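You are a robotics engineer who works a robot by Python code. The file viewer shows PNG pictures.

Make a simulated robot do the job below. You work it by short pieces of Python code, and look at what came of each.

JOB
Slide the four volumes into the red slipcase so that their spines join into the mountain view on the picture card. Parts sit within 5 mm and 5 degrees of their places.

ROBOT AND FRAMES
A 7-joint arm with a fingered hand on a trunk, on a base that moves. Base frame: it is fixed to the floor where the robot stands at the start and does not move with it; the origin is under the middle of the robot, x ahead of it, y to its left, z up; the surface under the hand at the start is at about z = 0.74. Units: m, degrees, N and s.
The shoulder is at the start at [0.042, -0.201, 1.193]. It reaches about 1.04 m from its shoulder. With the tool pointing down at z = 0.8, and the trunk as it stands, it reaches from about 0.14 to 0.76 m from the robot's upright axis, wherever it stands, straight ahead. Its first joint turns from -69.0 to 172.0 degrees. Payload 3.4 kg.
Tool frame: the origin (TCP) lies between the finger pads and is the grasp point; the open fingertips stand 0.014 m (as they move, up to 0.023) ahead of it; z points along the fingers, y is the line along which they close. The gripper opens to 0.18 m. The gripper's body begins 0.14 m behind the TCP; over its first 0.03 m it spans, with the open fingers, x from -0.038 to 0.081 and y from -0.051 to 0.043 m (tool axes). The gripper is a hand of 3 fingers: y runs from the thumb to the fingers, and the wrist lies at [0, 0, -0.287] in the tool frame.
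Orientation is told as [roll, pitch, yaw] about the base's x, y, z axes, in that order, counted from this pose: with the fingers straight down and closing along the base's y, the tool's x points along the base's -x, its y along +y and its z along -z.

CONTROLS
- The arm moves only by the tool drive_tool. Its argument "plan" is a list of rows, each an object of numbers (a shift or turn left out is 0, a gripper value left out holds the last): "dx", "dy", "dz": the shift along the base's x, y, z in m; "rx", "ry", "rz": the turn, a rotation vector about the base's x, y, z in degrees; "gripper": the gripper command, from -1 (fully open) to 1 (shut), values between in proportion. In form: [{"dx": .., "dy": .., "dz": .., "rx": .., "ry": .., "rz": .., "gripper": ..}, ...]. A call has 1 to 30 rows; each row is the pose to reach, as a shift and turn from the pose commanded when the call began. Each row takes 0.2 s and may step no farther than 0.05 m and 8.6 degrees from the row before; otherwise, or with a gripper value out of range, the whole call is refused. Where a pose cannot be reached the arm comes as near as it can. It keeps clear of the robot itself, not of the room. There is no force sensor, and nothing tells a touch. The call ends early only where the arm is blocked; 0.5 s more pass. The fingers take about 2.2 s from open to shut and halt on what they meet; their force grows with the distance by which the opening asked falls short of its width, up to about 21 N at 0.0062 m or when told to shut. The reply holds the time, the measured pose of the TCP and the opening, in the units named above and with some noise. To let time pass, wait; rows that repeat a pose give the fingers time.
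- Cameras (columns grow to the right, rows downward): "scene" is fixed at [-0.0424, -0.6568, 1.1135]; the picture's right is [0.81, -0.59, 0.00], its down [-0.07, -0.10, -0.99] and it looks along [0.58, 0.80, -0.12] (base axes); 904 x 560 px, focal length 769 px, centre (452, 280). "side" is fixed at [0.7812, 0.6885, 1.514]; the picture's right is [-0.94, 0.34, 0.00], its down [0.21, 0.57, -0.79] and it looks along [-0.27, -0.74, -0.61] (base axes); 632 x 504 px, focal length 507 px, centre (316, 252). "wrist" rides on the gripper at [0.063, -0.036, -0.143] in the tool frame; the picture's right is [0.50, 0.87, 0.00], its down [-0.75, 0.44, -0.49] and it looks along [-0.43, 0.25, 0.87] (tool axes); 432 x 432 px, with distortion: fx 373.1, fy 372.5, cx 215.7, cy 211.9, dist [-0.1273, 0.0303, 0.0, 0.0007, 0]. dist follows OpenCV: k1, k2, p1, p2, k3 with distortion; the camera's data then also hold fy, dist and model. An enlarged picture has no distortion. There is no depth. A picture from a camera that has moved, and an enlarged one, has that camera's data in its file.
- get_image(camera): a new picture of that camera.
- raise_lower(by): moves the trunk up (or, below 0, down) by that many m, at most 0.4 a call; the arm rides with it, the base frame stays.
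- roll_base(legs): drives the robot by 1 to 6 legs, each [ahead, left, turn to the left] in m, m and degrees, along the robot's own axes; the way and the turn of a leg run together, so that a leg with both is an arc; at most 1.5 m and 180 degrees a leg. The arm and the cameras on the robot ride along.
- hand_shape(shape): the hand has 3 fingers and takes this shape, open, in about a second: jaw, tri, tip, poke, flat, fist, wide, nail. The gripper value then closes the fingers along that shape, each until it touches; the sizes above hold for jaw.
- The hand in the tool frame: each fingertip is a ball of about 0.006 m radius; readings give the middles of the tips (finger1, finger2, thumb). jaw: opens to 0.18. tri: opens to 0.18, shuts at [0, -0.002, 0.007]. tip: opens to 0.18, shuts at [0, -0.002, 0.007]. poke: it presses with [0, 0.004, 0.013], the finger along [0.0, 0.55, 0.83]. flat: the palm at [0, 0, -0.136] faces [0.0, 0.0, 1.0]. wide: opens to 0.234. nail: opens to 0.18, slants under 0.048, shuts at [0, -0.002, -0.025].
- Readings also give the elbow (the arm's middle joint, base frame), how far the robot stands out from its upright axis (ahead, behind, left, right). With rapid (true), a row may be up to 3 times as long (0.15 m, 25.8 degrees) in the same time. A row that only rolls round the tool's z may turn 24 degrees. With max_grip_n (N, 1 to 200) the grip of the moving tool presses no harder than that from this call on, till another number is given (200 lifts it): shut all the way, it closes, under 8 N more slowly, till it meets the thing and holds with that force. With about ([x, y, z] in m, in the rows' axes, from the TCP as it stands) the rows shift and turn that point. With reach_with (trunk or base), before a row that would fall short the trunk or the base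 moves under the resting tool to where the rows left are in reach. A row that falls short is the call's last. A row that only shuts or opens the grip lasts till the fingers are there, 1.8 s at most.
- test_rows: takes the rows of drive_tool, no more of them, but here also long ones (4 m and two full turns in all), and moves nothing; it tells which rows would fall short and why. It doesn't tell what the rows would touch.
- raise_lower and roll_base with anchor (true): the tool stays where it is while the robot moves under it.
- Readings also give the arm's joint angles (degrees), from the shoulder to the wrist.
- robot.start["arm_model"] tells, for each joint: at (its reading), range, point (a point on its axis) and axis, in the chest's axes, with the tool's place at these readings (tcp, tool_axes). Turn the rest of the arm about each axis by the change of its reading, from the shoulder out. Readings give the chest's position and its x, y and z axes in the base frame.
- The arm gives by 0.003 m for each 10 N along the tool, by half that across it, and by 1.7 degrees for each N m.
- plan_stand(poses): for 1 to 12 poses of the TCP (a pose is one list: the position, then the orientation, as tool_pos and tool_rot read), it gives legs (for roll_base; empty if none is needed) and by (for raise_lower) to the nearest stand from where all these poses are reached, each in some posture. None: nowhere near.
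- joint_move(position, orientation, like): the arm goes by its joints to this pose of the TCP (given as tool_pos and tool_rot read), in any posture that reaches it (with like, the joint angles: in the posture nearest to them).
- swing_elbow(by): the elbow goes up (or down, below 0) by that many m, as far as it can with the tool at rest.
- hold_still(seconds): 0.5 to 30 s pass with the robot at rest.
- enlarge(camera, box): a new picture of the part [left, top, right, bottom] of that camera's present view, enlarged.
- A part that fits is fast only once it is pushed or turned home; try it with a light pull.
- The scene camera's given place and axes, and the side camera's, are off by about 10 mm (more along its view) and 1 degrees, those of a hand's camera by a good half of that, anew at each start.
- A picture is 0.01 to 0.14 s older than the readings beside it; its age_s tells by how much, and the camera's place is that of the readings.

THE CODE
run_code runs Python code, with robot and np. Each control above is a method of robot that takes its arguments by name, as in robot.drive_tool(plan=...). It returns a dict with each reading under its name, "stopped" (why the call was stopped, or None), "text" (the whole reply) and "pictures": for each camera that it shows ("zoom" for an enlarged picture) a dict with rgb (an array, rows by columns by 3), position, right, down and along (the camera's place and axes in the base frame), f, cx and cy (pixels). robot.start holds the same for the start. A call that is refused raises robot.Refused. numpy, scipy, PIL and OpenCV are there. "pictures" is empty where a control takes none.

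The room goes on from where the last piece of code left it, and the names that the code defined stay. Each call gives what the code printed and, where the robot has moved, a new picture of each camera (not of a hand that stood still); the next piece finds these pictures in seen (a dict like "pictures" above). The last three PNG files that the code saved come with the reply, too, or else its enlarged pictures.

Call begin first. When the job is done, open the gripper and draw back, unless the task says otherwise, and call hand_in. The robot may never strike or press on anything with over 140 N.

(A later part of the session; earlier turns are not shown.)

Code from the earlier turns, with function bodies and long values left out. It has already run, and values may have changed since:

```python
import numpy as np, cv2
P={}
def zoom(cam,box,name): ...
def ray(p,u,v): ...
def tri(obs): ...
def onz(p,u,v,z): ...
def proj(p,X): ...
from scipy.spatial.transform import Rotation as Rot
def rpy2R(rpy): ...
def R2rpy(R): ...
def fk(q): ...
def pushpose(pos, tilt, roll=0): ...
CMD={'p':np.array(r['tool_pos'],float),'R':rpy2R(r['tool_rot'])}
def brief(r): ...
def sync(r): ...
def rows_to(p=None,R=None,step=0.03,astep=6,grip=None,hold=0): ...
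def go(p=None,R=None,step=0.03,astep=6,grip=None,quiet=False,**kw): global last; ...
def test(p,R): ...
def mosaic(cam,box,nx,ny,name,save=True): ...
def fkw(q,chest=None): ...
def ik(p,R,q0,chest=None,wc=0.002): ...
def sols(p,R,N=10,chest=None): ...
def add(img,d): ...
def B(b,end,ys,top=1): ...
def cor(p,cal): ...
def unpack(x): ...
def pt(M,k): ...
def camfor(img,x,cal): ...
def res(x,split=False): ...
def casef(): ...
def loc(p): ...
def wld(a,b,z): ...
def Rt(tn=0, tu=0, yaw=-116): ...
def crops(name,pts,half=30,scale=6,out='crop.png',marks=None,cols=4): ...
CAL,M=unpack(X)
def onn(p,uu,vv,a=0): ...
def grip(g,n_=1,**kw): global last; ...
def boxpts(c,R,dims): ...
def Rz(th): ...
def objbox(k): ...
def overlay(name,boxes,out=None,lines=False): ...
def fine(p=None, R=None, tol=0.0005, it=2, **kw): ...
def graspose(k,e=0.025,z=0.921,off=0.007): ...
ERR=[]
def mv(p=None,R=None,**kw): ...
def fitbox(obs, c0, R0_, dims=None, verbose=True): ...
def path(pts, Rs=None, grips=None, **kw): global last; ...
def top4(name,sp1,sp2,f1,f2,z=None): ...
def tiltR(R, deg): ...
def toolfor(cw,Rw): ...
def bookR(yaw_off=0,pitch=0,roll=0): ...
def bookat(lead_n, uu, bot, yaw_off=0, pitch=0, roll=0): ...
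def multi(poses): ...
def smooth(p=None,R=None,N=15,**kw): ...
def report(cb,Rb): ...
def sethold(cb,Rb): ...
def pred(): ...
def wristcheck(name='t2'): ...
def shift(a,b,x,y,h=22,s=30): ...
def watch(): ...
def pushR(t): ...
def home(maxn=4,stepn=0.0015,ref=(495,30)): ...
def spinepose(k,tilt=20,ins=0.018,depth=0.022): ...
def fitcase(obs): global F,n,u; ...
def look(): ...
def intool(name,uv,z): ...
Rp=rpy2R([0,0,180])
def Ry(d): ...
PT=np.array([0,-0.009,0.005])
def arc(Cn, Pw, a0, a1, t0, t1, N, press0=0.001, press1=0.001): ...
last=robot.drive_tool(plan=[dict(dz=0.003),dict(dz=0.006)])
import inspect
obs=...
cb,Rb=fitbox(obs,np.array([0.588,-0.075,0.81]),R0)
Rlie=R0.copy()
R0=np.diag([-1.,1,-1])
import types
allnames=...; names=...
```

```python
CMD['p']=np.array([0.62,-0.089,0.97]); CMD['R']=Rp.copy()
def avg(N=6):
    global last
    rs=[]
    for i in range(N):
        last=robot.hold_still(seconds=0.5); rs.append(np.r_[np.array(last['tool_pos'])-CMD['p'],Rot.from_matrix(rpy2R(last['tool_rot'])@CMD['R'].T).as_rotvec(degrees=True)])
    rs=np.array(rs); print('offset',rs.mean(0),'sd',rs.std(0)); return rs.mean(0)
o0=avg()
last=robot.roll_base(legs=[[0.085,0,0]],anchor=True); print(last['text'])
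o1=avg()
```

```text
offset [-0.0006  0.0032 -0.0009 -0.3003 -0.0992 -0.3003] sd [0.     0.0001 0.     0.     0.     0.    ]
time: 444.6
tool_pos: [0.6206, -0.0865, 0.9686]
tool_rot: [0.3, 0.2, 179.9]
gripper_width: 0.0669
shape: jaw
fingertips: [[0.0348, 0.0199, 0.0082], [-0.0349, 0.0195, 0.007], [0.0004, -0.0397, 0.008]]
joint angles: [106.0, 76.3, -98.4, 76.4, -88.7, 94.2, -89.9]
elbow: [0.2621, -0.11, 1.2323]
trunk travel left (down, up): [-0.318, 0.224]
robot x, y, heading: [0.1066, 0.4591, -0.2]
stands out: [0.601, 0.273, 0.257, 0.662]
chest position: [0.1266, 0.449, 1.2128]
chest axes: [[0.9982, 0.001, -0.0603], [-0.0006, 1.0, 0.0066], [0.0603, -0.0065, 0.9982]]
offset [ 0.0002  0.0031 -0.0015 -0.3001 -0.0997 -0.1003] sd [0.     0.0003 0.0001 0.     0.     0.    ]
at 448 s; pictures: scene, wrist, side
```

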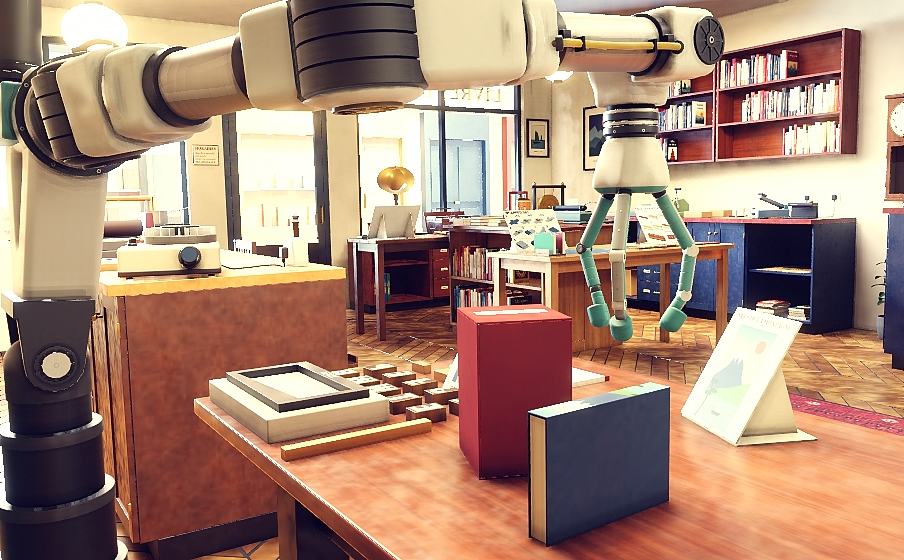

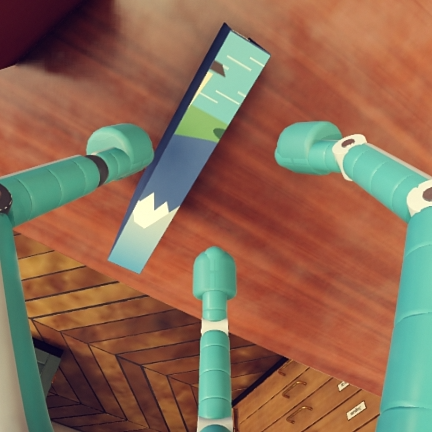

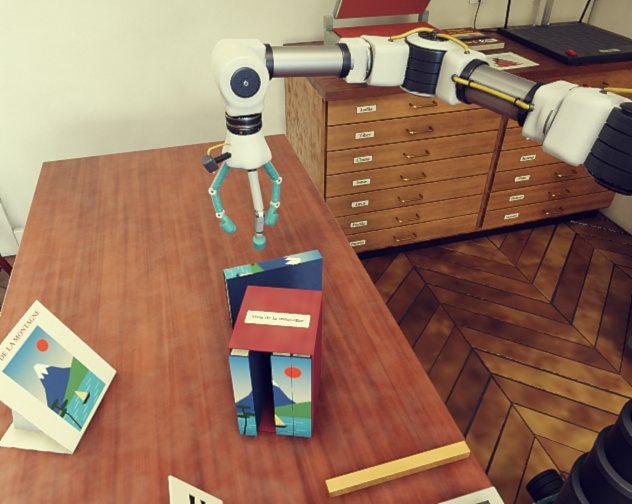

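```python
yb=-0.0762
Cn=np.array([0.6853,yb,0.7404]); Pw=np.array([0.5248,yb,0.849])
def pp(Cn_,ang,t,dz=0):
    R=Ry(t)@Rp; p=Cn_+Ry(ang)@(Pw-Cn)+np.array([0,0,dz]); return p-R@PT,R
Cf=np.array([0.505,-0.10,0.7404])
for t0 in (-20,-30,-40):
    R=Ry(t0)@Rp; p0,_=pp(Cn,0,t0)
    poses=[(p0+np.array([0,0,0.10]),R),(p0,R),pp(Cn,20,t0),pp(Cn,40,t0),pp(Cn,55,t0+15,0.01),pp(Cf,55,t0+15,0.01),pp(Cf,75,t0+35),pp(Cf,90,t0+50)]
    print(t0,[np.round(a,3) for a,b in poses]); print(multi(poses))
```

```text
-20 [array([ 0.523, -0.085,  0.954]), array([ 0.523, -0.085,  0.854]), array([ 0.57 , -0.085,  0.902]), array([ 0.63 , -0.085,  0.931]), array([ 0.682, -0.085,  0.949]), array([ 0.501, -0.109,  0.949]), array([ 0.57 , -0.109,  0.928]), array([ 0.616, -0.109,  0.905])]
every row is in reach
fingertips at the last pose, as now bent (base frame): [[0.644, -0.126, 0.881], [0.583, -0.126, 0.916], [0.613, -0.066, 0.897]]
-30 [array([ 0.522, -0.085,  0.953]), array([ 0.522, -0.085,  0.853]), array([ 0.569, -0.085,  0.902]), array([ 0.63 , -0.085,  0.931]), array([ 0.681, -0.085,  0.949]), array([ 0.501, -0.109,  0.949]), array([ 0.569, -0.109,  0.929]), array([ 0.615, -0.109,  0.906])]
every row is in reach
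fingertips at the last pose, as now bent (base frame): [[0.647, -0.126, 0.886], [0.581, -0.126, 0.91], [0.614, -0.066, 0.897]]
-40 [array([ 0.522, -0.085,  0.953]), array([ 0.522, -0.085,  0.853]), array([ 0.568, -0.085,  0.901]), array([ 0.629, -0.085,  0.931]), array([ 0.68 , -0.085,  0.949]), array([ 0.5  , -0.109,  0.949]), array([ 0.568, -0.109,  0.929]), array([ 0.614, -0.109,  0.906])]
every row is in reach
fingertips at the last pose, as now bent (base frame): [[0.649, -0.126, 0.892], [0.58, -0.126, 0.904], [0.614, -0.066, 0.897]]
at 448 s; pictures: scene, wrist, side
```

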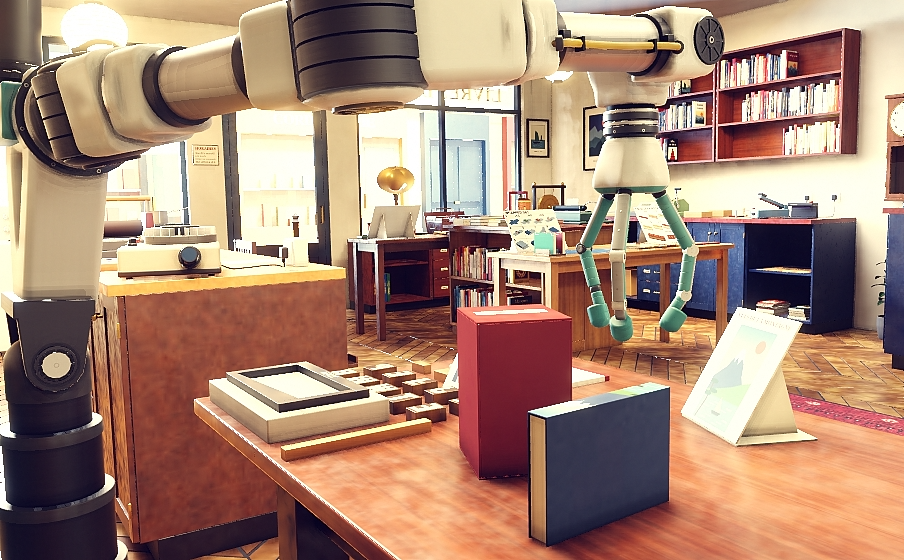

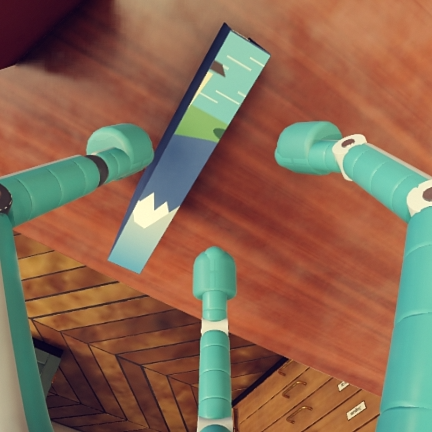

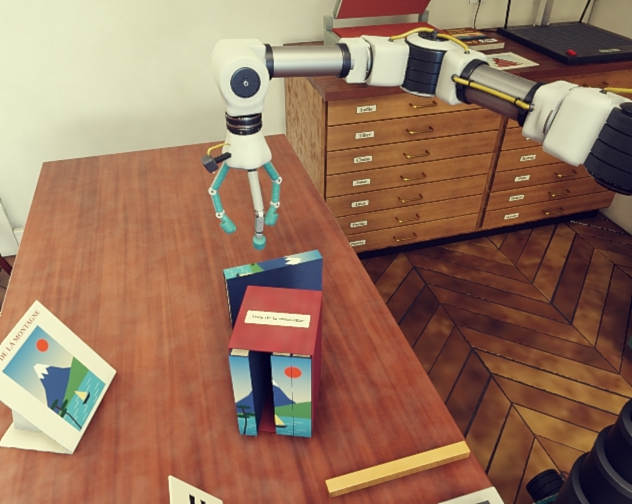

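```python
grip(0.15,2)
t0=-25
p0,Rt=pp(Cn,0,t0)
smooth(p0-Rt[:,2]*0.07,Rt,N=14)
smooth(p0-Rt[:,2]*0.035,Rt,N=6)
mosaic('wrist',[0,0,432,432],2,2,'t2')
print(np.array(ERR[-2:]))
```

```text
g 0.15 w 0.0756 [[0.0382, 0.0224, 0.007], [-0.0377, 0.0215, 0.0069], [-0.0004, -0.0441, 0.0086]] None
t 452.2 pos [0.4939, -0.0825, 0.9159] rot [0.4, 25.0, 179.7] w 0.0757 q [103.3, 114.3, -99.9, 114.3, -95.2, 65.6, -89.1] stop None
t 453.8 pos [0.5089, -0.0826, 0.8844] rot [0.4, 25.0, 179.6] w 0.0757 q [101.5, 111.5, -103.9, 112.0, -96.7, 60.1, -88.0] stop None
t2 (866, 866, 3) 684.5 433.2 424.0 [684, 686, 681, 682] posstd [0. 0. 0.]
[[ 0.0008  0.0027 -0.0011 -0.3625  0.0009 -0.469 ]
 [ 0.001   0.0026 -0.0009 -0.3625  0.0013 -0.569 ]]
at 454 s; pictures: scene, wrist, side, t2.png
```

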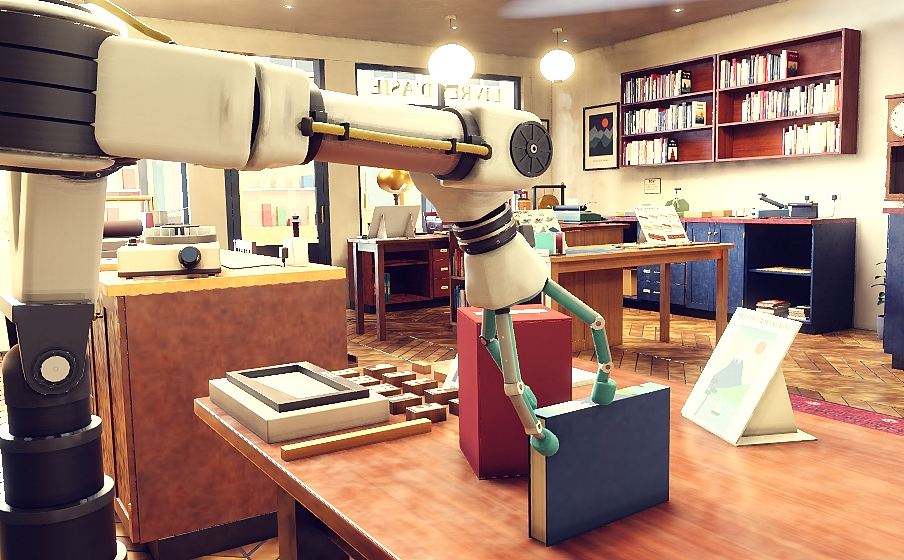

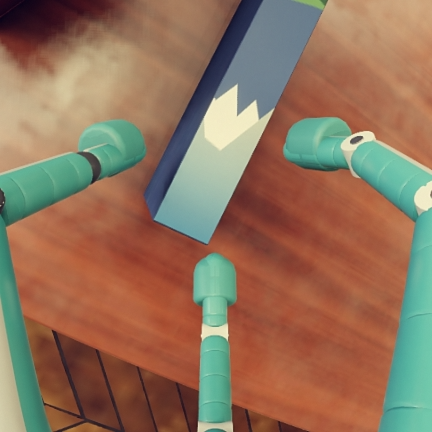

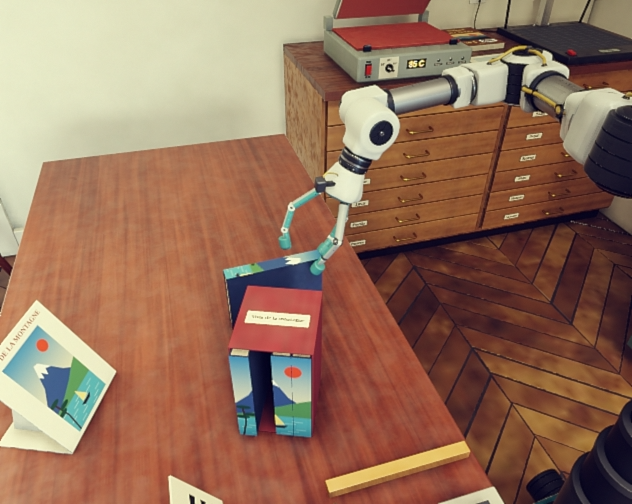

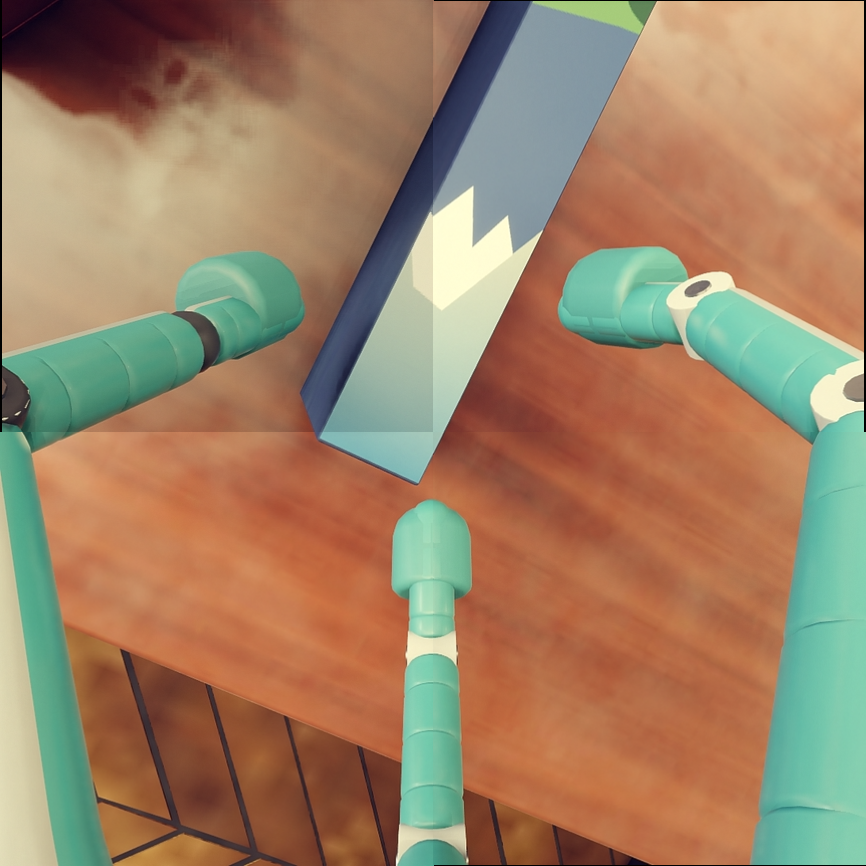

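```python
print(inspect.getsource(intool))
c2=cor(P['t2'],CAL)
for uv in [(318,437),(418,484),(533,2),(657,2)]:
    w=onz(c2,uv,0.879); print(w, rpy2R(last['tool_rot']).T@(w-np.array(last['tool_pos'])))
```

```text
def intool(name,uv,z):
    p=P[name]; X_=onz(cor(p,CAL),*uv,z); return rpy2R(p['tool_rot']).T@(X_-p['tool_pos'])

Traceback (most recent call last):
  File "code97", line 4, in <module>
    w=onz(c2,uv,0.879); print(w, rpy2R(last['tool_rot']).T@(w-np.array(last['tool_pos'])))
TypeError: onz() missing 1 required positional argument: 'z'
at 454 s; pictures: none, as the robot has not moved
```

```python
for uv in [(318,437),(418,484),(533,2),(657,2)]:
    w=onz(c2,*uv,0.879); print(w, intool('t2',uv,0.879))
```

```text
[ 0.4869 -0.0611  0.879 ] [-0.0224 -0.0213 -0.0046]
[ 0.4866 -0.0907  0.879 ] [-0.0224  0.0083 -0.0044]
[ 0.6104 -0.0615  0.879 ] [ 0.0896 -0.0221  0.0476]
[ 0.6291 -0.0909  0.879 ] [0.1067 0.0071 0.0558]
at 454 s; pictures: none, as the robot has not moved
```

```python
yb=-0.0772; Cn[1]=yb; Pw[1]=yb
p0,Rt=pp(Cn,0,t0)
smooth(p0,Rt,N=8)
for g in (0.3,0.42,0.48,0.53,0.57,0.61,0.65): grip(g,3,max_grip_n=200)
mosaic('scene',[480,330,720,560],1,1,'t7')
mosaic('wrist',[0,0,432,432],2,2,'t2')
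```

```text
t 455.7 pos [0.5247, -0.0837, 0.8529] rot [0.4, 25.0, 179.6] w 0.0757 q [99.7, 108.4, -106.7, 109.3, -97.4, 55.2, -87.2] stop None
g 0.3 w 0.0635 [[0.0326, 0.0189, 0.0072], [-0.0317, 0.0189, 0.0081], [0.0, -0.0377, 0.0066]] None
g 0.42 w 0.0514 [[0.0275, 0.0161, 0.0073], [-0.028, 0.0166, 0.0068], [0.0006, -0.0316, 0.0072]] None
g 0.48 w 0.0465 [[0.0264, 0.015, 0.0079], [-0.0254, 0.016, 0.0067], [0.0007, -0.0303, 0.0076]] None
g 0.53 w 0.0407 [[0.0243, 0.0145, 0.0078], [-0.0233, 0.0143, 0.0083], [0.0, -0.0287, 0.0076]] None
g 0.57 w 0.0394 [[0.0197, 0.0114, 0.0065], [-0.0204, 0.0128, 0.0072], [0.0006, -0.0272, 0.0072]] None
g 0.61 w 0.0394 [[0.0175, 0.0113, 0.0064], [-0.0163, 0.0106, 0.0049], [0.0006, -0.0272, 0.0072]] None
g 0.65 w 0.0363 [[0.0111, 0.0085, 0.0042], [-0.0103, 0.0092, 0.0041], [0.0003, -0.0278, 0.0073]] None
t7 (560, 904, 3) 1873.1 91.7 -121.7 [1873] posstd [0. 0. 0.]
t2 (866, 866, 3) 684.5 433.2 424.0 [684, 686, 681, 682] posstd [0. 0. 0.]
at 465 s; pictures: scene, wrist, side, t7.png, t2.png
```

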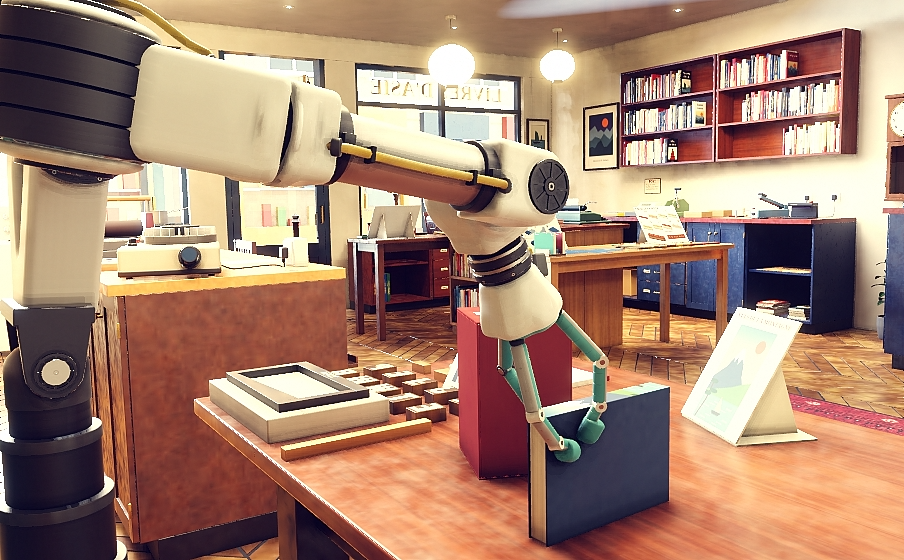

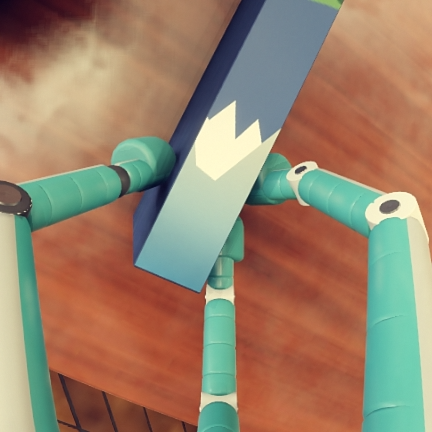

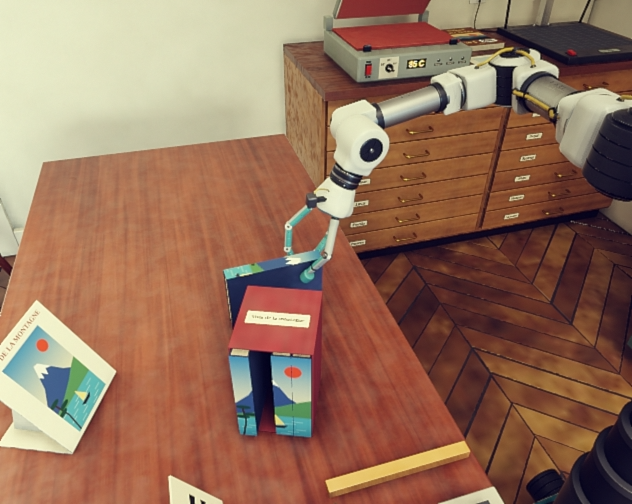

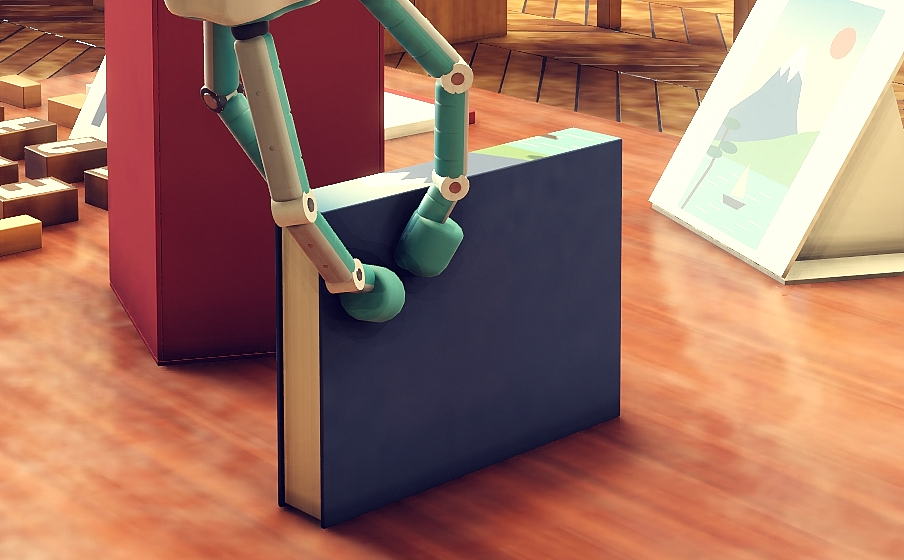

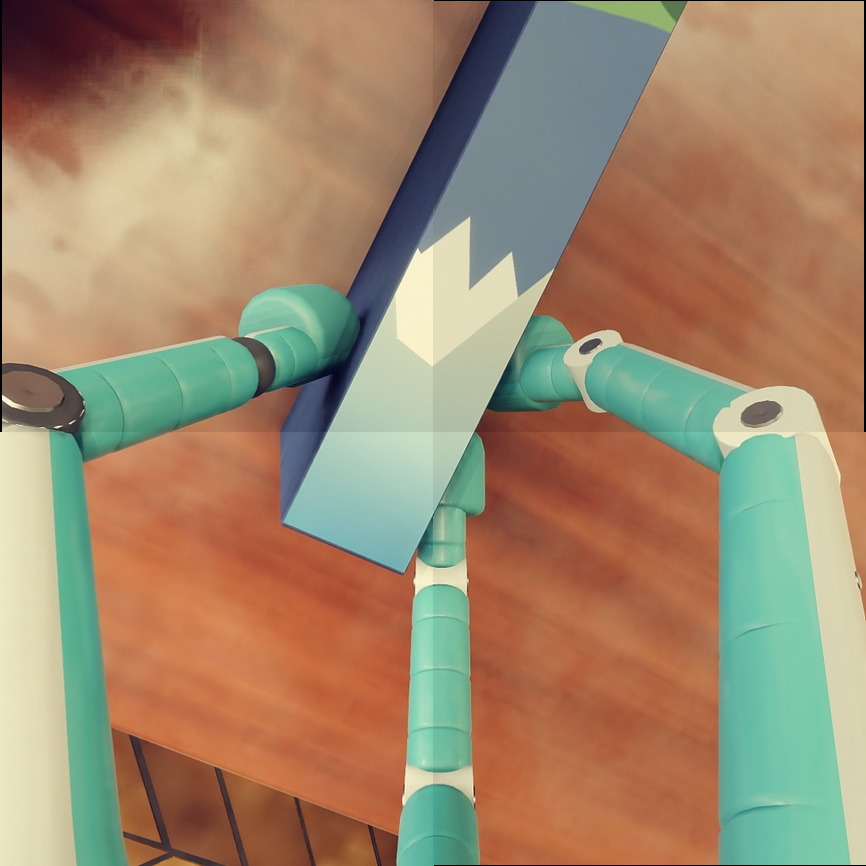

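```python
pts,Rs=arc(Cn,Pw,0,35,-25,-25,24,0,0)
path(pts,Rs)
mosaic('scene',[500,300,740,560],1,1,'t7')
mosaic('side',[200,180,360,330],1,1,'t6')
print(last['fingertips'])
```

```text
t 470.0 pos [0.6168, -0.0843, 0.924] rot [0.2, 25.3, 179.6] w 0.036 q [100.7, 95.7, -97.8, 99.2, -93.4, 64.1, -85.5] stop None
t7 (560, 904, 3) 1656.9 90.2 -43.1 [1657] posstd [0. 0. 0.]
t6 (504, 632, 3) 1702.1 437.0 241.9 [1702] posstd [0. 0. 0.]
[[0.0084, 0.0077, 0.0036], [-0.0076, 0.0085, 0.0025], [0.0002, -0.0289, 0.0074]]
at 470 s; pictures: scene, wrist, side, t7.png, t6.png
```

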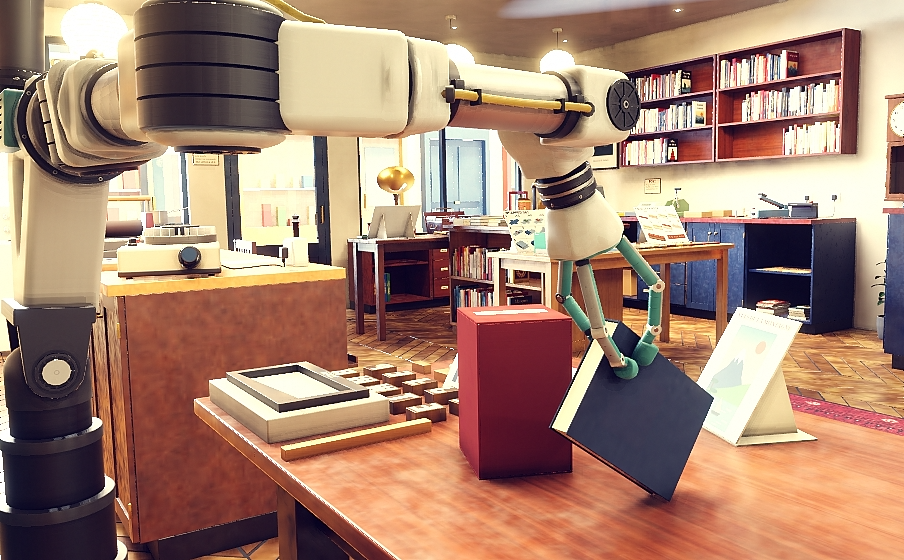

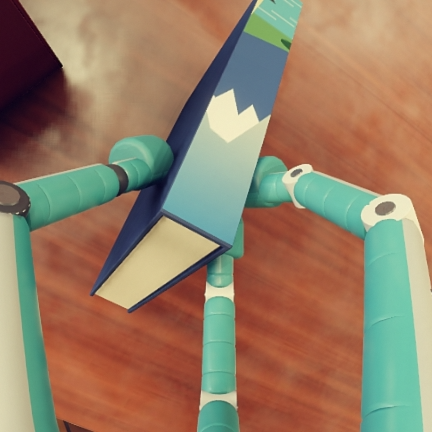

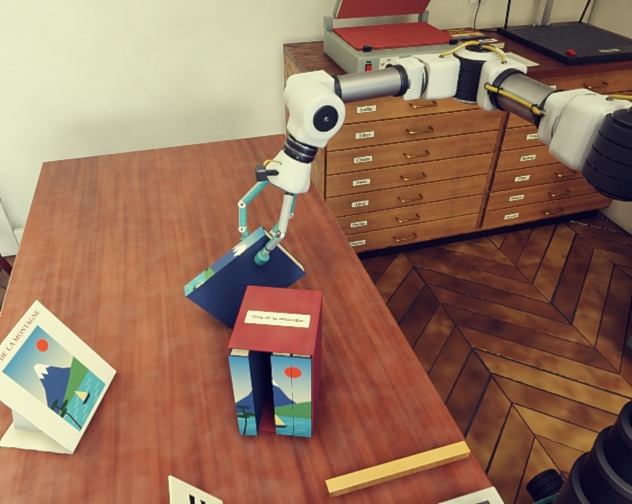

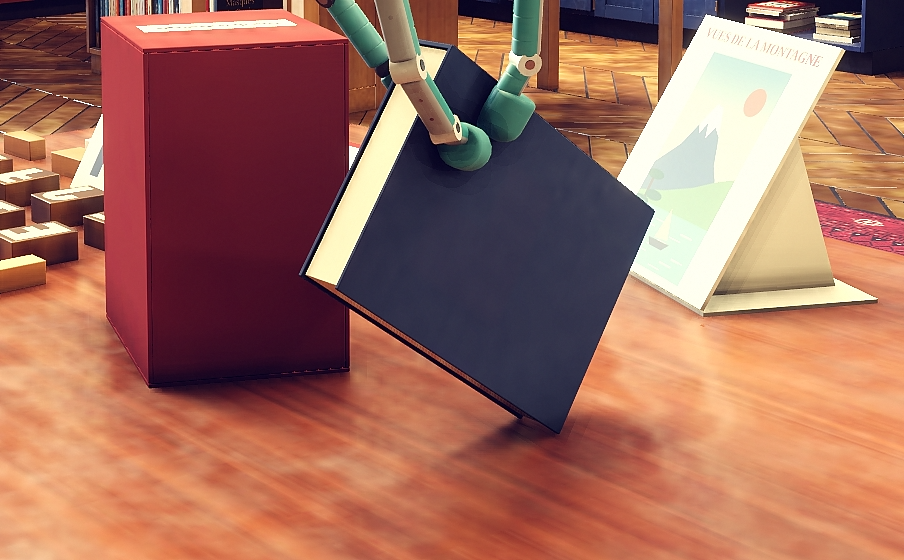

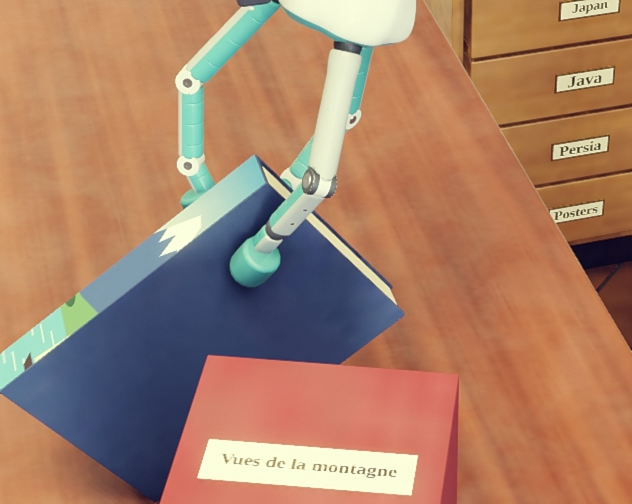

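```python
def rollfit(obs,ang0):
    Rg=Ry(ang0)@Rlie
    pin=CMD['p']+CMD['R']@PT
    c_,R_=fitbox(obs,pin-Rg@np.array([0.0395,0,0.061]),Rg,verbose=True)
    a=np.degrees(np.arctan2(R_[0,0],R_[2,0]))
    print('angle',a,'normal',R_[:,1],'pinch in book',R_.T@(pin-c_))
    for k in [(-1,1,-1),(-1,-1,-1),(1,1,-1),(1,-1,-1)]: print(k,c_+R_@(np.array(k)*M['bd']/2))
    return c_,R_,a
cb,Rb,ang=rollfit([('t7',(1,-1,1),(453,45)),('t7',(1,-1,-1),(654,210)),('t7',(-1,-1,-1),(559,433)),('t7',(-1,-1,1),(337,287)),('t7',(-1,1,1),(299,274)),('t7',(-1,1,-1),(521,418)),('t6',(1,-1,1),(256,155)),('t6',(1,1,1),(267,183)),('t6',(-1,1,1),(404,314))],35)
```

```text
centre [ 0.644  -0.0745  0.8536] yaw,pitch,roll [ -2.4886 -55.0342  -0.3658] res [-0.7 -1.3  0.8  0.1  0.3  0.3  0.4  0.6  0.3  0.2 -1.3 -0.5 -0.4 -0.1
 -0.3  0.1  1.4  0.1]
angle 34.940407146779606 normal [ 0.0486  0.9988 -0.0037] pinch in book [ 0.0397 -0.0043  0.0616]
(-1, 1, -1) [ 0.6862 -0.0625  0.7397]
(-1, -1, -1) [ 0.6848 -0.0913  0.7398]
(1, 1, -1) [ 0.7658 -0.066   0.8536]
(1, -1, -1) [ 0.7644 -0.0948  0.8537]
at 470 s; pictures: none, as the robot has not moved
```

```python
Pw2=CMD['p']+CMD['R']@PT
def pinchmove(Pto,t_from,t_to,N):
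    Pf=CMD['p']+CMD['R']@PT
    s=(1-np.cos(np.linspace(0,np.pi,N+1)[1:]))/2
    Rs=[Ry(t_from+(t_to-t_from)*a)@Rp for a in s]; pts=[Pf+(np.array(Pto)-Pf)*a-R@PT for a,R in zip(s,Rs)]
    path(pts,Rs)
pinchmove([Pw2[0]+0.012,Pw2[1],0.7404+0.1938+0.009],-25,-25,12)
mosaic('scene',[500,300,740,560],1,1,'t8')
pinchmove([0.59,-0.095,0.7404+0.1938+0.009],-25,12,30)
mosaic('scene',[500,300,740,560],1,1,'t7')
mosaic('side',[200,180,360,330],1,1,'t6')
print(last['fingertips'])
```

```text
t 472.5 pos [0.6265, -0.0839, 0.9466] rot [0.4, 25.2, 179.6] w 0.0366 q [101.5, 94.0, -95.4, 97.7, -92.9, 67.2, -85.4] stop None
t8 (560, 904, 3) 1656.9 90.2 -43.1 [1657] posstd [0. 0. 0.]
t 478.6 pos [0.5915, -0.1005, 0.9456] rot [0.2, -11.6, 179.7] w 0.0363 q [102.9, 72.3, -98.3, 68.5, -89.0, 103.0, -93.9] stop None
t7 (560, 904, 3) 1656.9 90.2 -43.1 [1657] posstd [0. 0. 0.]
t6 (504, 632, 3) 1702.1 437.0 241.9 [1702] posstd [0. 0. 0.]
[[0.0076, 0.0085, 0.003], [-0.008, 0.0076, 0.0039], [-0.0007, -0.0285, 0.0063]]
at 479 s; pictures: scene, wrist, side, t8.png, t7.png, t6.png
```

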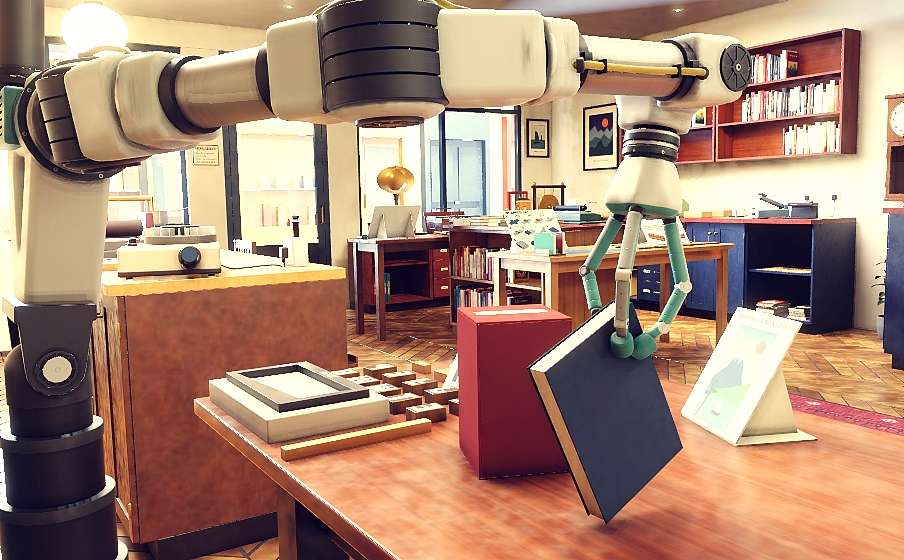

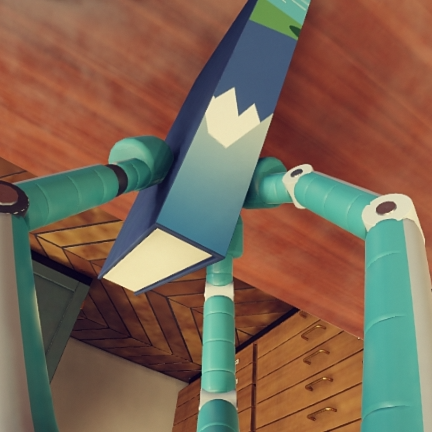

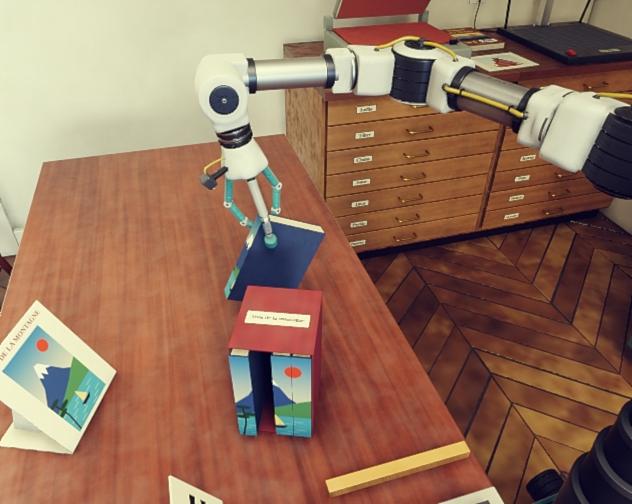

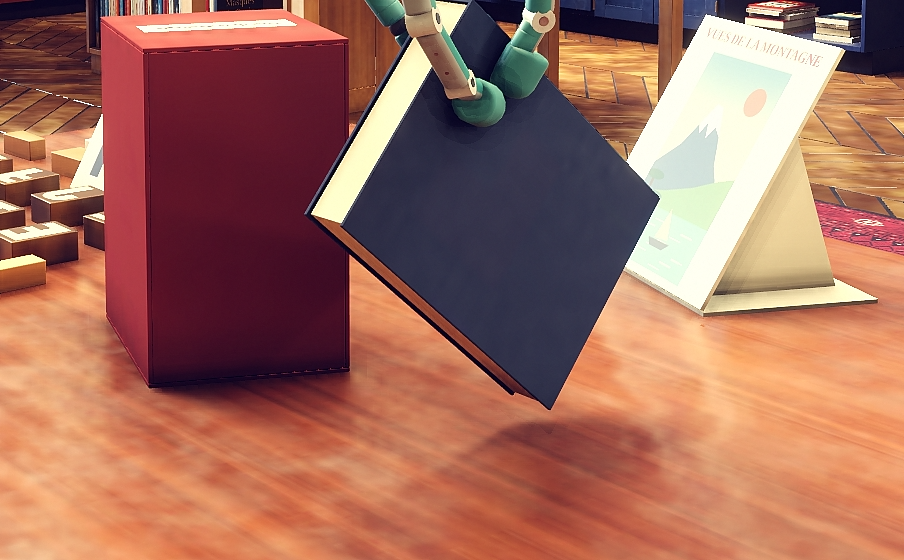

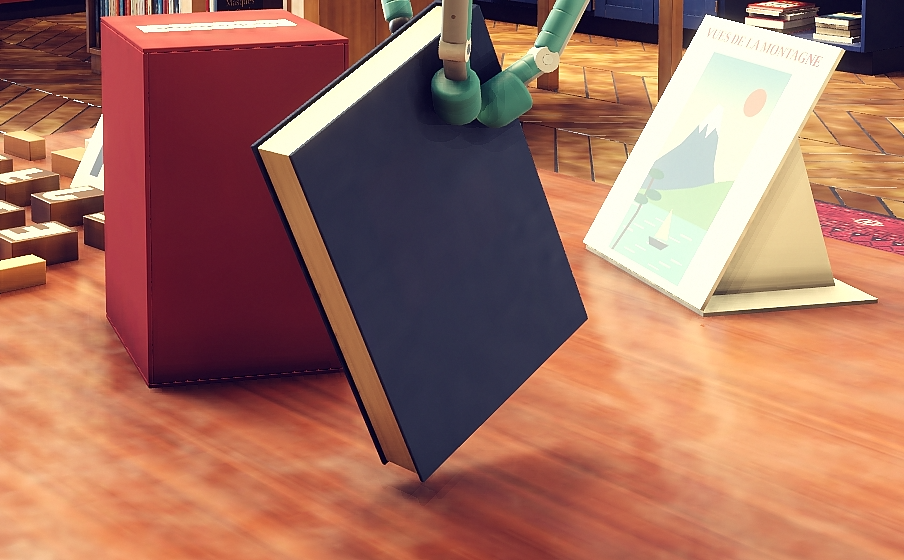

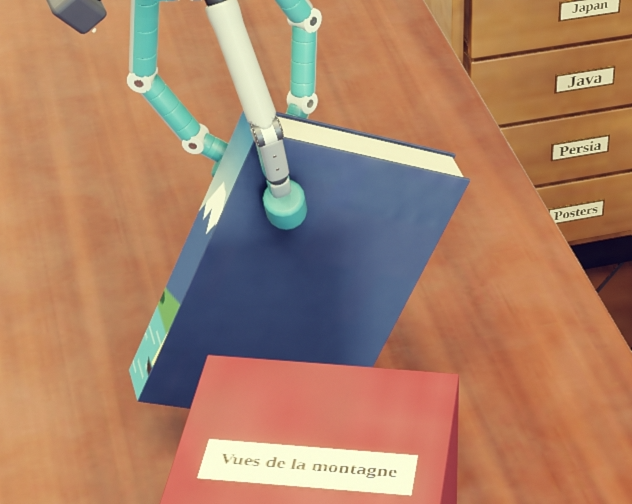

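```python
cb,Rb,ang=rollfit([('t7',(1,-1,-1),(587,319)),('t7',(-1,-1,-1),(422,482)),('t7',(-1,-1,1),(290,157)),('t7',(-1,1,1),(251,145)),('t7',(-1,1,-1),(384,464)),('t6',(-1,-1,1),(454,155)),('t6',(-1,1,1),(469,180)),('t6',(1,1,-1),(138,401)),('t6',(1,-1,-1),(128,370))],65)
```

```text
centre [ 0.5813 -0.0904  0.8698] yaw,pitch,roll [ -2.1393 -25.2291  -0.4164] res [ 2.  -0.1  0.9 -0.2  0.7 -1.   0.3  0.9 -1.2 -0.6  0.7 -0.3  0.7  1.1
 -0.1  0.1  2.   0.8]
angle 64.75546284355698 normal [ 0.0404  0.9992 -0.0066] pinch in book [ 0.0393 -0.0047  0.0626]
(-1, 1, -1) [ 0.5613 -0.076   0.7503]
(-1, -1, -1) [ 0.5601 -0.1047  0.7504]
(1, 1, -1) [ 0.687  -0.0807  0.8095]
(1, -1, -1) [ 0.6858 -0.1094  0.8097]
at 479 s; pictures: none, as the robot has not moved
```

```python
pin=CMD['p']+CMD['R']@PT
corner=cb+Rb@(np.array([-1,0,-1])*M['bd']/2); print(corner,pin)
pinchmove(pin+np.array([-0.045,0,0]),12,12,12)
pinchmove(pin+np.array([-0.045,0,-0.0095]),12,12,8)
Cn2=np.array([corner[0]-0.045,pin[1],corner[2]-0.0095]); Pw2=CMD['p']+CMD['R']@PT
pts,Rs=arc(Cn2,Pw2,ang,82,12,18,20,0.0,0.0005)
print(multi([(pts[-1],Rs[-1])]))
path(pts,Rs)
mosaic('scene',[500,300,740,560],1,1,'t7')
mosaic('side',[200,180,360,330],1,1,'t6')
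print(last['fingertips'])
```

```text
[ 0.5607 -0.0904  0.7504] [ 0.59   -0.095   0.9432]
t 481.3 pos [0.5478, -0.1009, 0.9473] rot [0.2, -11.8, 179.7] w 0.0362 q [103.1, 79.0, -97.2, 77.5, -89.6, 104.2, -91.5] stop None
t 483.2 pos [0.5471, -0.1004, 0.9392] rot [0.2, -11.9, 179.8] w 0.0362 q [102.1, 79.1, -97.4, 77.5, -89.5, 103.0, -91.6] stop None
every row is in reach
fingertips at the last pose, as now bent (base frame): [[0.609, -0.109, 0.915], [0.595, -0.109, 0.918], [0.602, -0.072, 0.914]]
t 487.8 pos [0.6028, -0.1009, 0.9206] rot [0.5, -17.8, 179.8] w 0.0368 q [99.4, 65.3, -100.5, 58.2, -88.2, 104.3, -97.5] stop None
t7 (560, 904, 3) 1656.9 90.2 -43.1 [1657] posstd [0. 0. 0.]
t6 (504, 632, 3) 1702.1 437.0 241.9 [1702] posstd [0. 0. 0.]
[[0.0081, 0.0072, 0.0046], [-0.008, 0.0072, 0.0028], [-0.0007, -0.0285, 0.0063]]
at 488 s; pictures: scene, wrist, side, t7.png, t6.png
```

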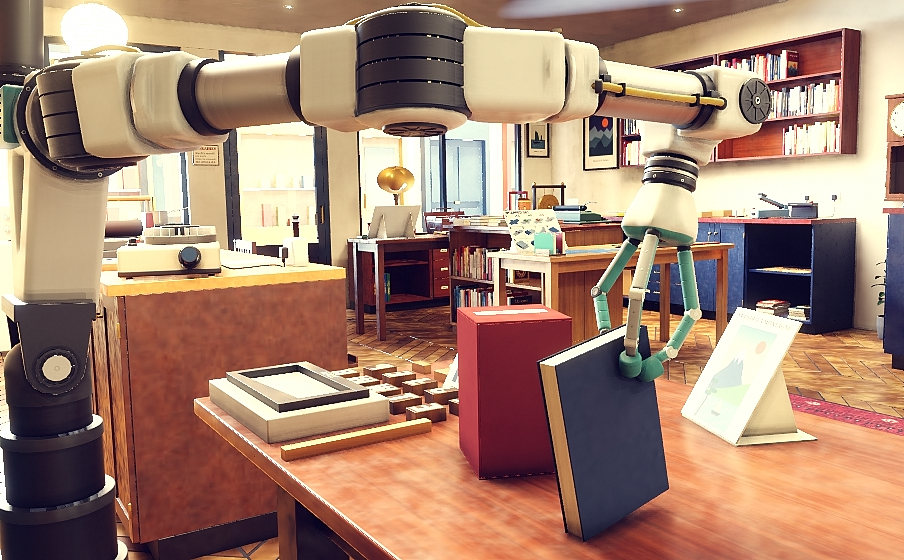

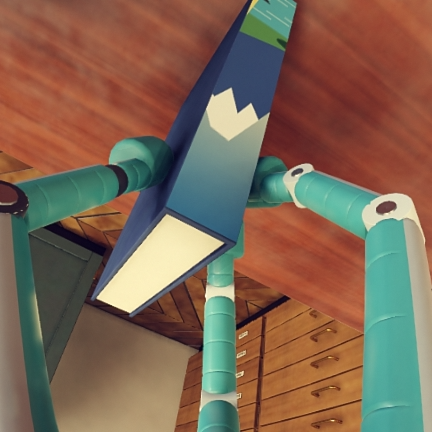

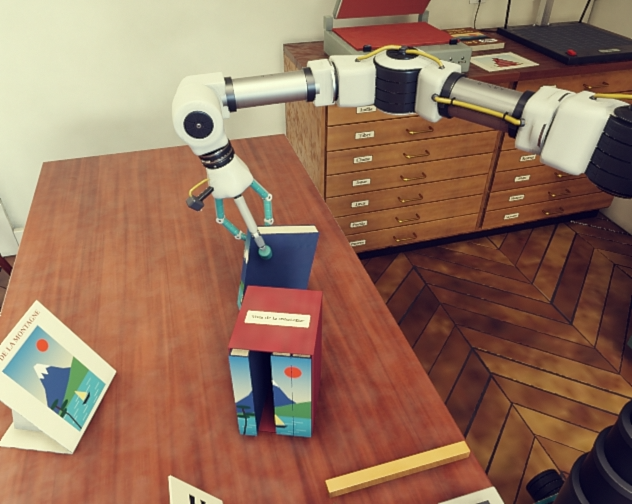

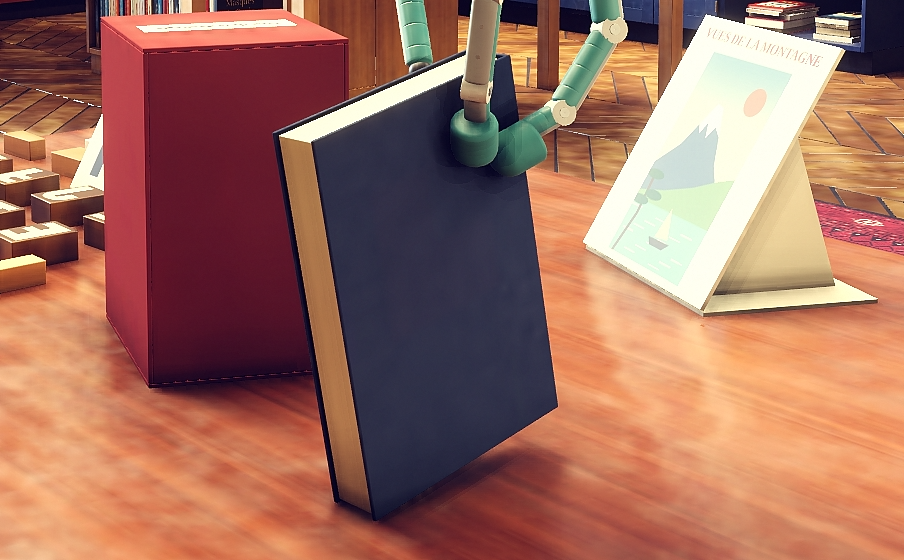

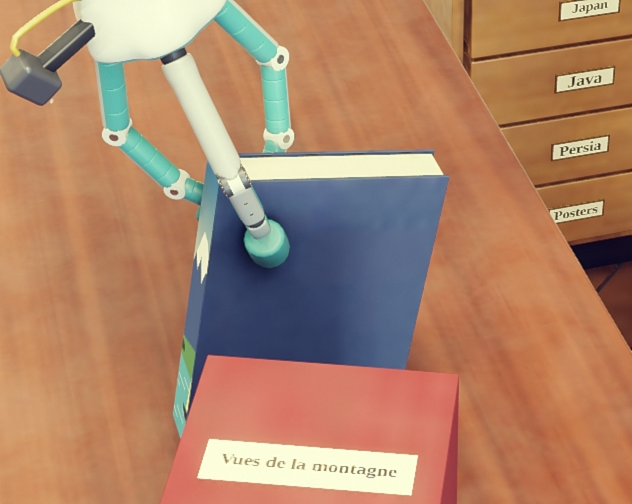

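```python
cb,Rb,ang=rollfit([('t7',(1,-1,-1),(557,407)),('t7',(-1,-1,-1),(375,521)),('t7',(-1,-1,1),(313,142)),('t7',(-1,1,1),(273,132)),('t7',(-1,1,-1),(334,503)),('t7',(1,-1,1),(510,55)),('t6',(-1,-1,1),(434,151)),('t6',(-1,1,1),(449,176)),('t6',(1,-1,1),(208,153)),('t6',(1,-1,-1),(173,413))],81)
corner=cb+Rb@(np.array([-1,0,-1])*M['bd']/2); Pw2=CMD['p']+CMD['R']@PT
Cn2=np.array([corner[0],Pw2[1],corner[2]])
pts,Rs=arc(Cn2,Pw2,ang,90,18,20,14,0.0,0.0007)
print(pts[-1],multi([(pts[-1],Rs[-1])]))
if 76<ang<86:
    path(pts,Rs)
    mosaic('scene',[500,300,740,560],1,1,'t7')
    mosaic('side',[200,180,360,330],1,1,'t6')
    print(last['fingertips'])
```

```text
centre [ 0.5753 -0.0909  0.8505] yaw,pitch,roll [ -1.3672 -10.6884  -0.7526] res [ 1.6 -0.4 -0.1 -0.1  0.1 -0.4 -0.3  0.5  0.6 -1.5  0.7  0.3  0.1 -1.2
  0.4  0.3  1.   1.2  1.7  1.2]
angle 79.30863966466134 normal [ 0.0263  0.9996 -0.0129] pinch in book [ 0.0373 -0.0042  0.0594]
(-1, 1, -1) [ 0.5258 -0.0767  0.7399]
(-1, -1, -1) [ 0.5251 -0.1055  0.7403]
(1, 1, -1) [ 0.6624 -0.0799  0.7657]
(1, -1, -1) [ 0.6616 -0.1087  0.766 ]
[ 0.6339 -0.104   0.9028] every row is in reach
fingertips at the last pose, as now bent (base frame): [[0.641, -0.109, 0.896], [0.626, -0.109, 0.902], [0.633, -0.072, 0.896]]
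t 491.1 pos [0.6329, -0.1028, 0.9044] rot [0.0, -20.0, 179.8] w 0.0368 q [96.1, 57.5, -100.9, 45.2, -87.6, 104.3, -102.9] stop None
t7 (560, 904, 3) 1656.9 90.2 -43.1 [1657] posstd [0. 0. 0.]
t6 (504, 632, 3) 1702.1 437.0 241.9 [1702] posstd [0. 0. 0.]
[[0.0068, 0.008, 0.0043], [-0.008, 0.0072, 0.0028], [-0.0004, -0.0283, 0.006]]
at 491 s; pictures: scene, wrist, side, t7.png, t6.png
```

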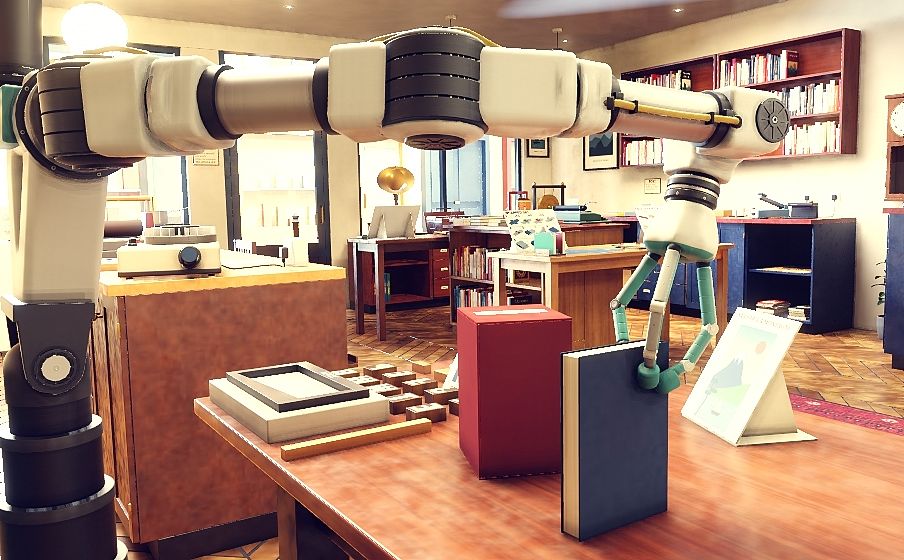

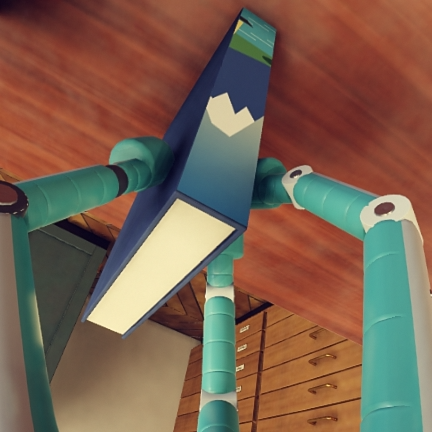

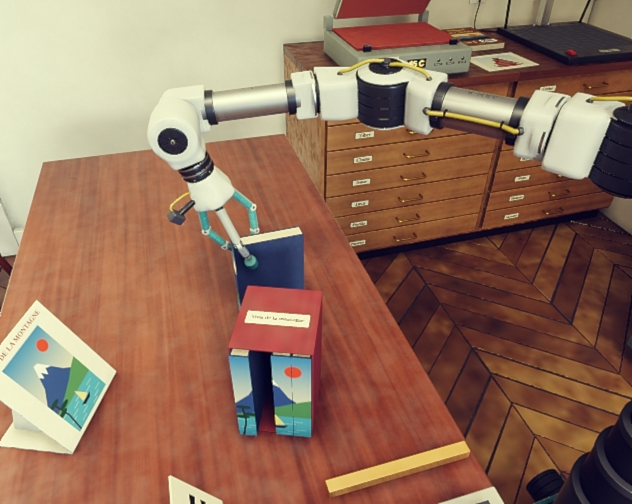

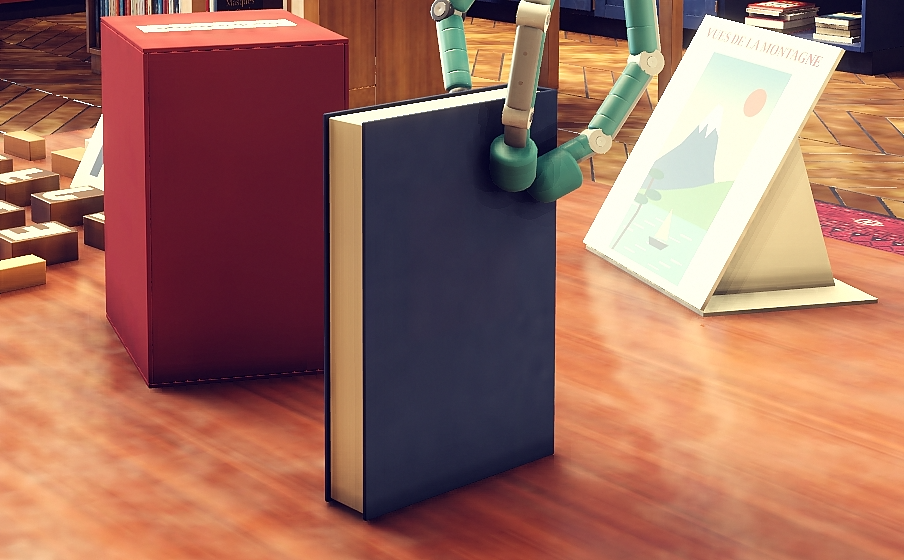

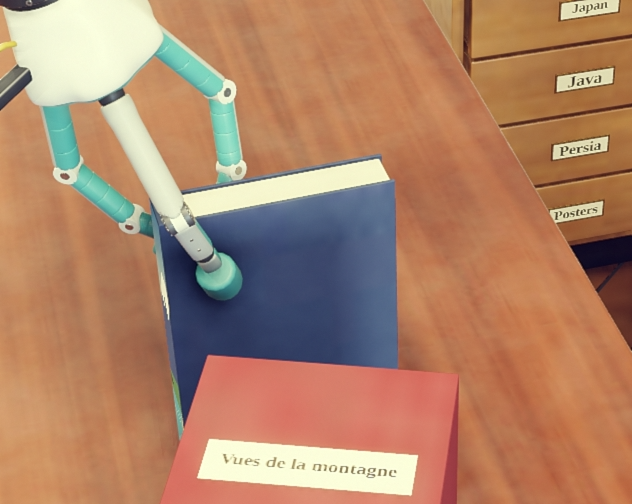

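```python
cb,Rb,ang=rollfit([('t7',(1,-1,-1),(554,455)),('t7',(-1,-1,-1),(365,520)),('t7',(-1,-1,1),(364,124)),('t7',(-1,1,1),(324,114)),('t7',(-1,1,-1),(325,501)),('t7',(1,-1,1),(557,89)),('t6',(-1,-1,1),(381,155)),('t6',(-1,1,1),(395,181)),('t6',(1,-1,1),(150,200))],90)
```

```text
centre [ 0.5912 -0.0903  0.8394] yaw,pitch,roll [-1.7215  0.6021 -0.5267] res [-0.4 -0.5  0.   0.6  0.3 -1.3 -0.5  0.1  0.1 -0.  -0.2  1.7 -0.4 -0.1
 -0.2  0.8  0.1 -1.5]
angle 90.60232536225296 normal [ 0.0299  0.9995 -0.0092] pinch in book [ 0.0404 -0.0041  0.0591]
(-1, 1, -1) [ 0.5211 -0.0747  0.7408]
(-1, -1, -1) [ 0.5203 -0.1034  0.7411]
(1, 1, -1) [ 0.6601 -0.0788  0.7393]
(1, -1, -1) [ 0.6592 -0.1076  0.7396]
at 491 s; pictures: none, as the robot has not moved
```

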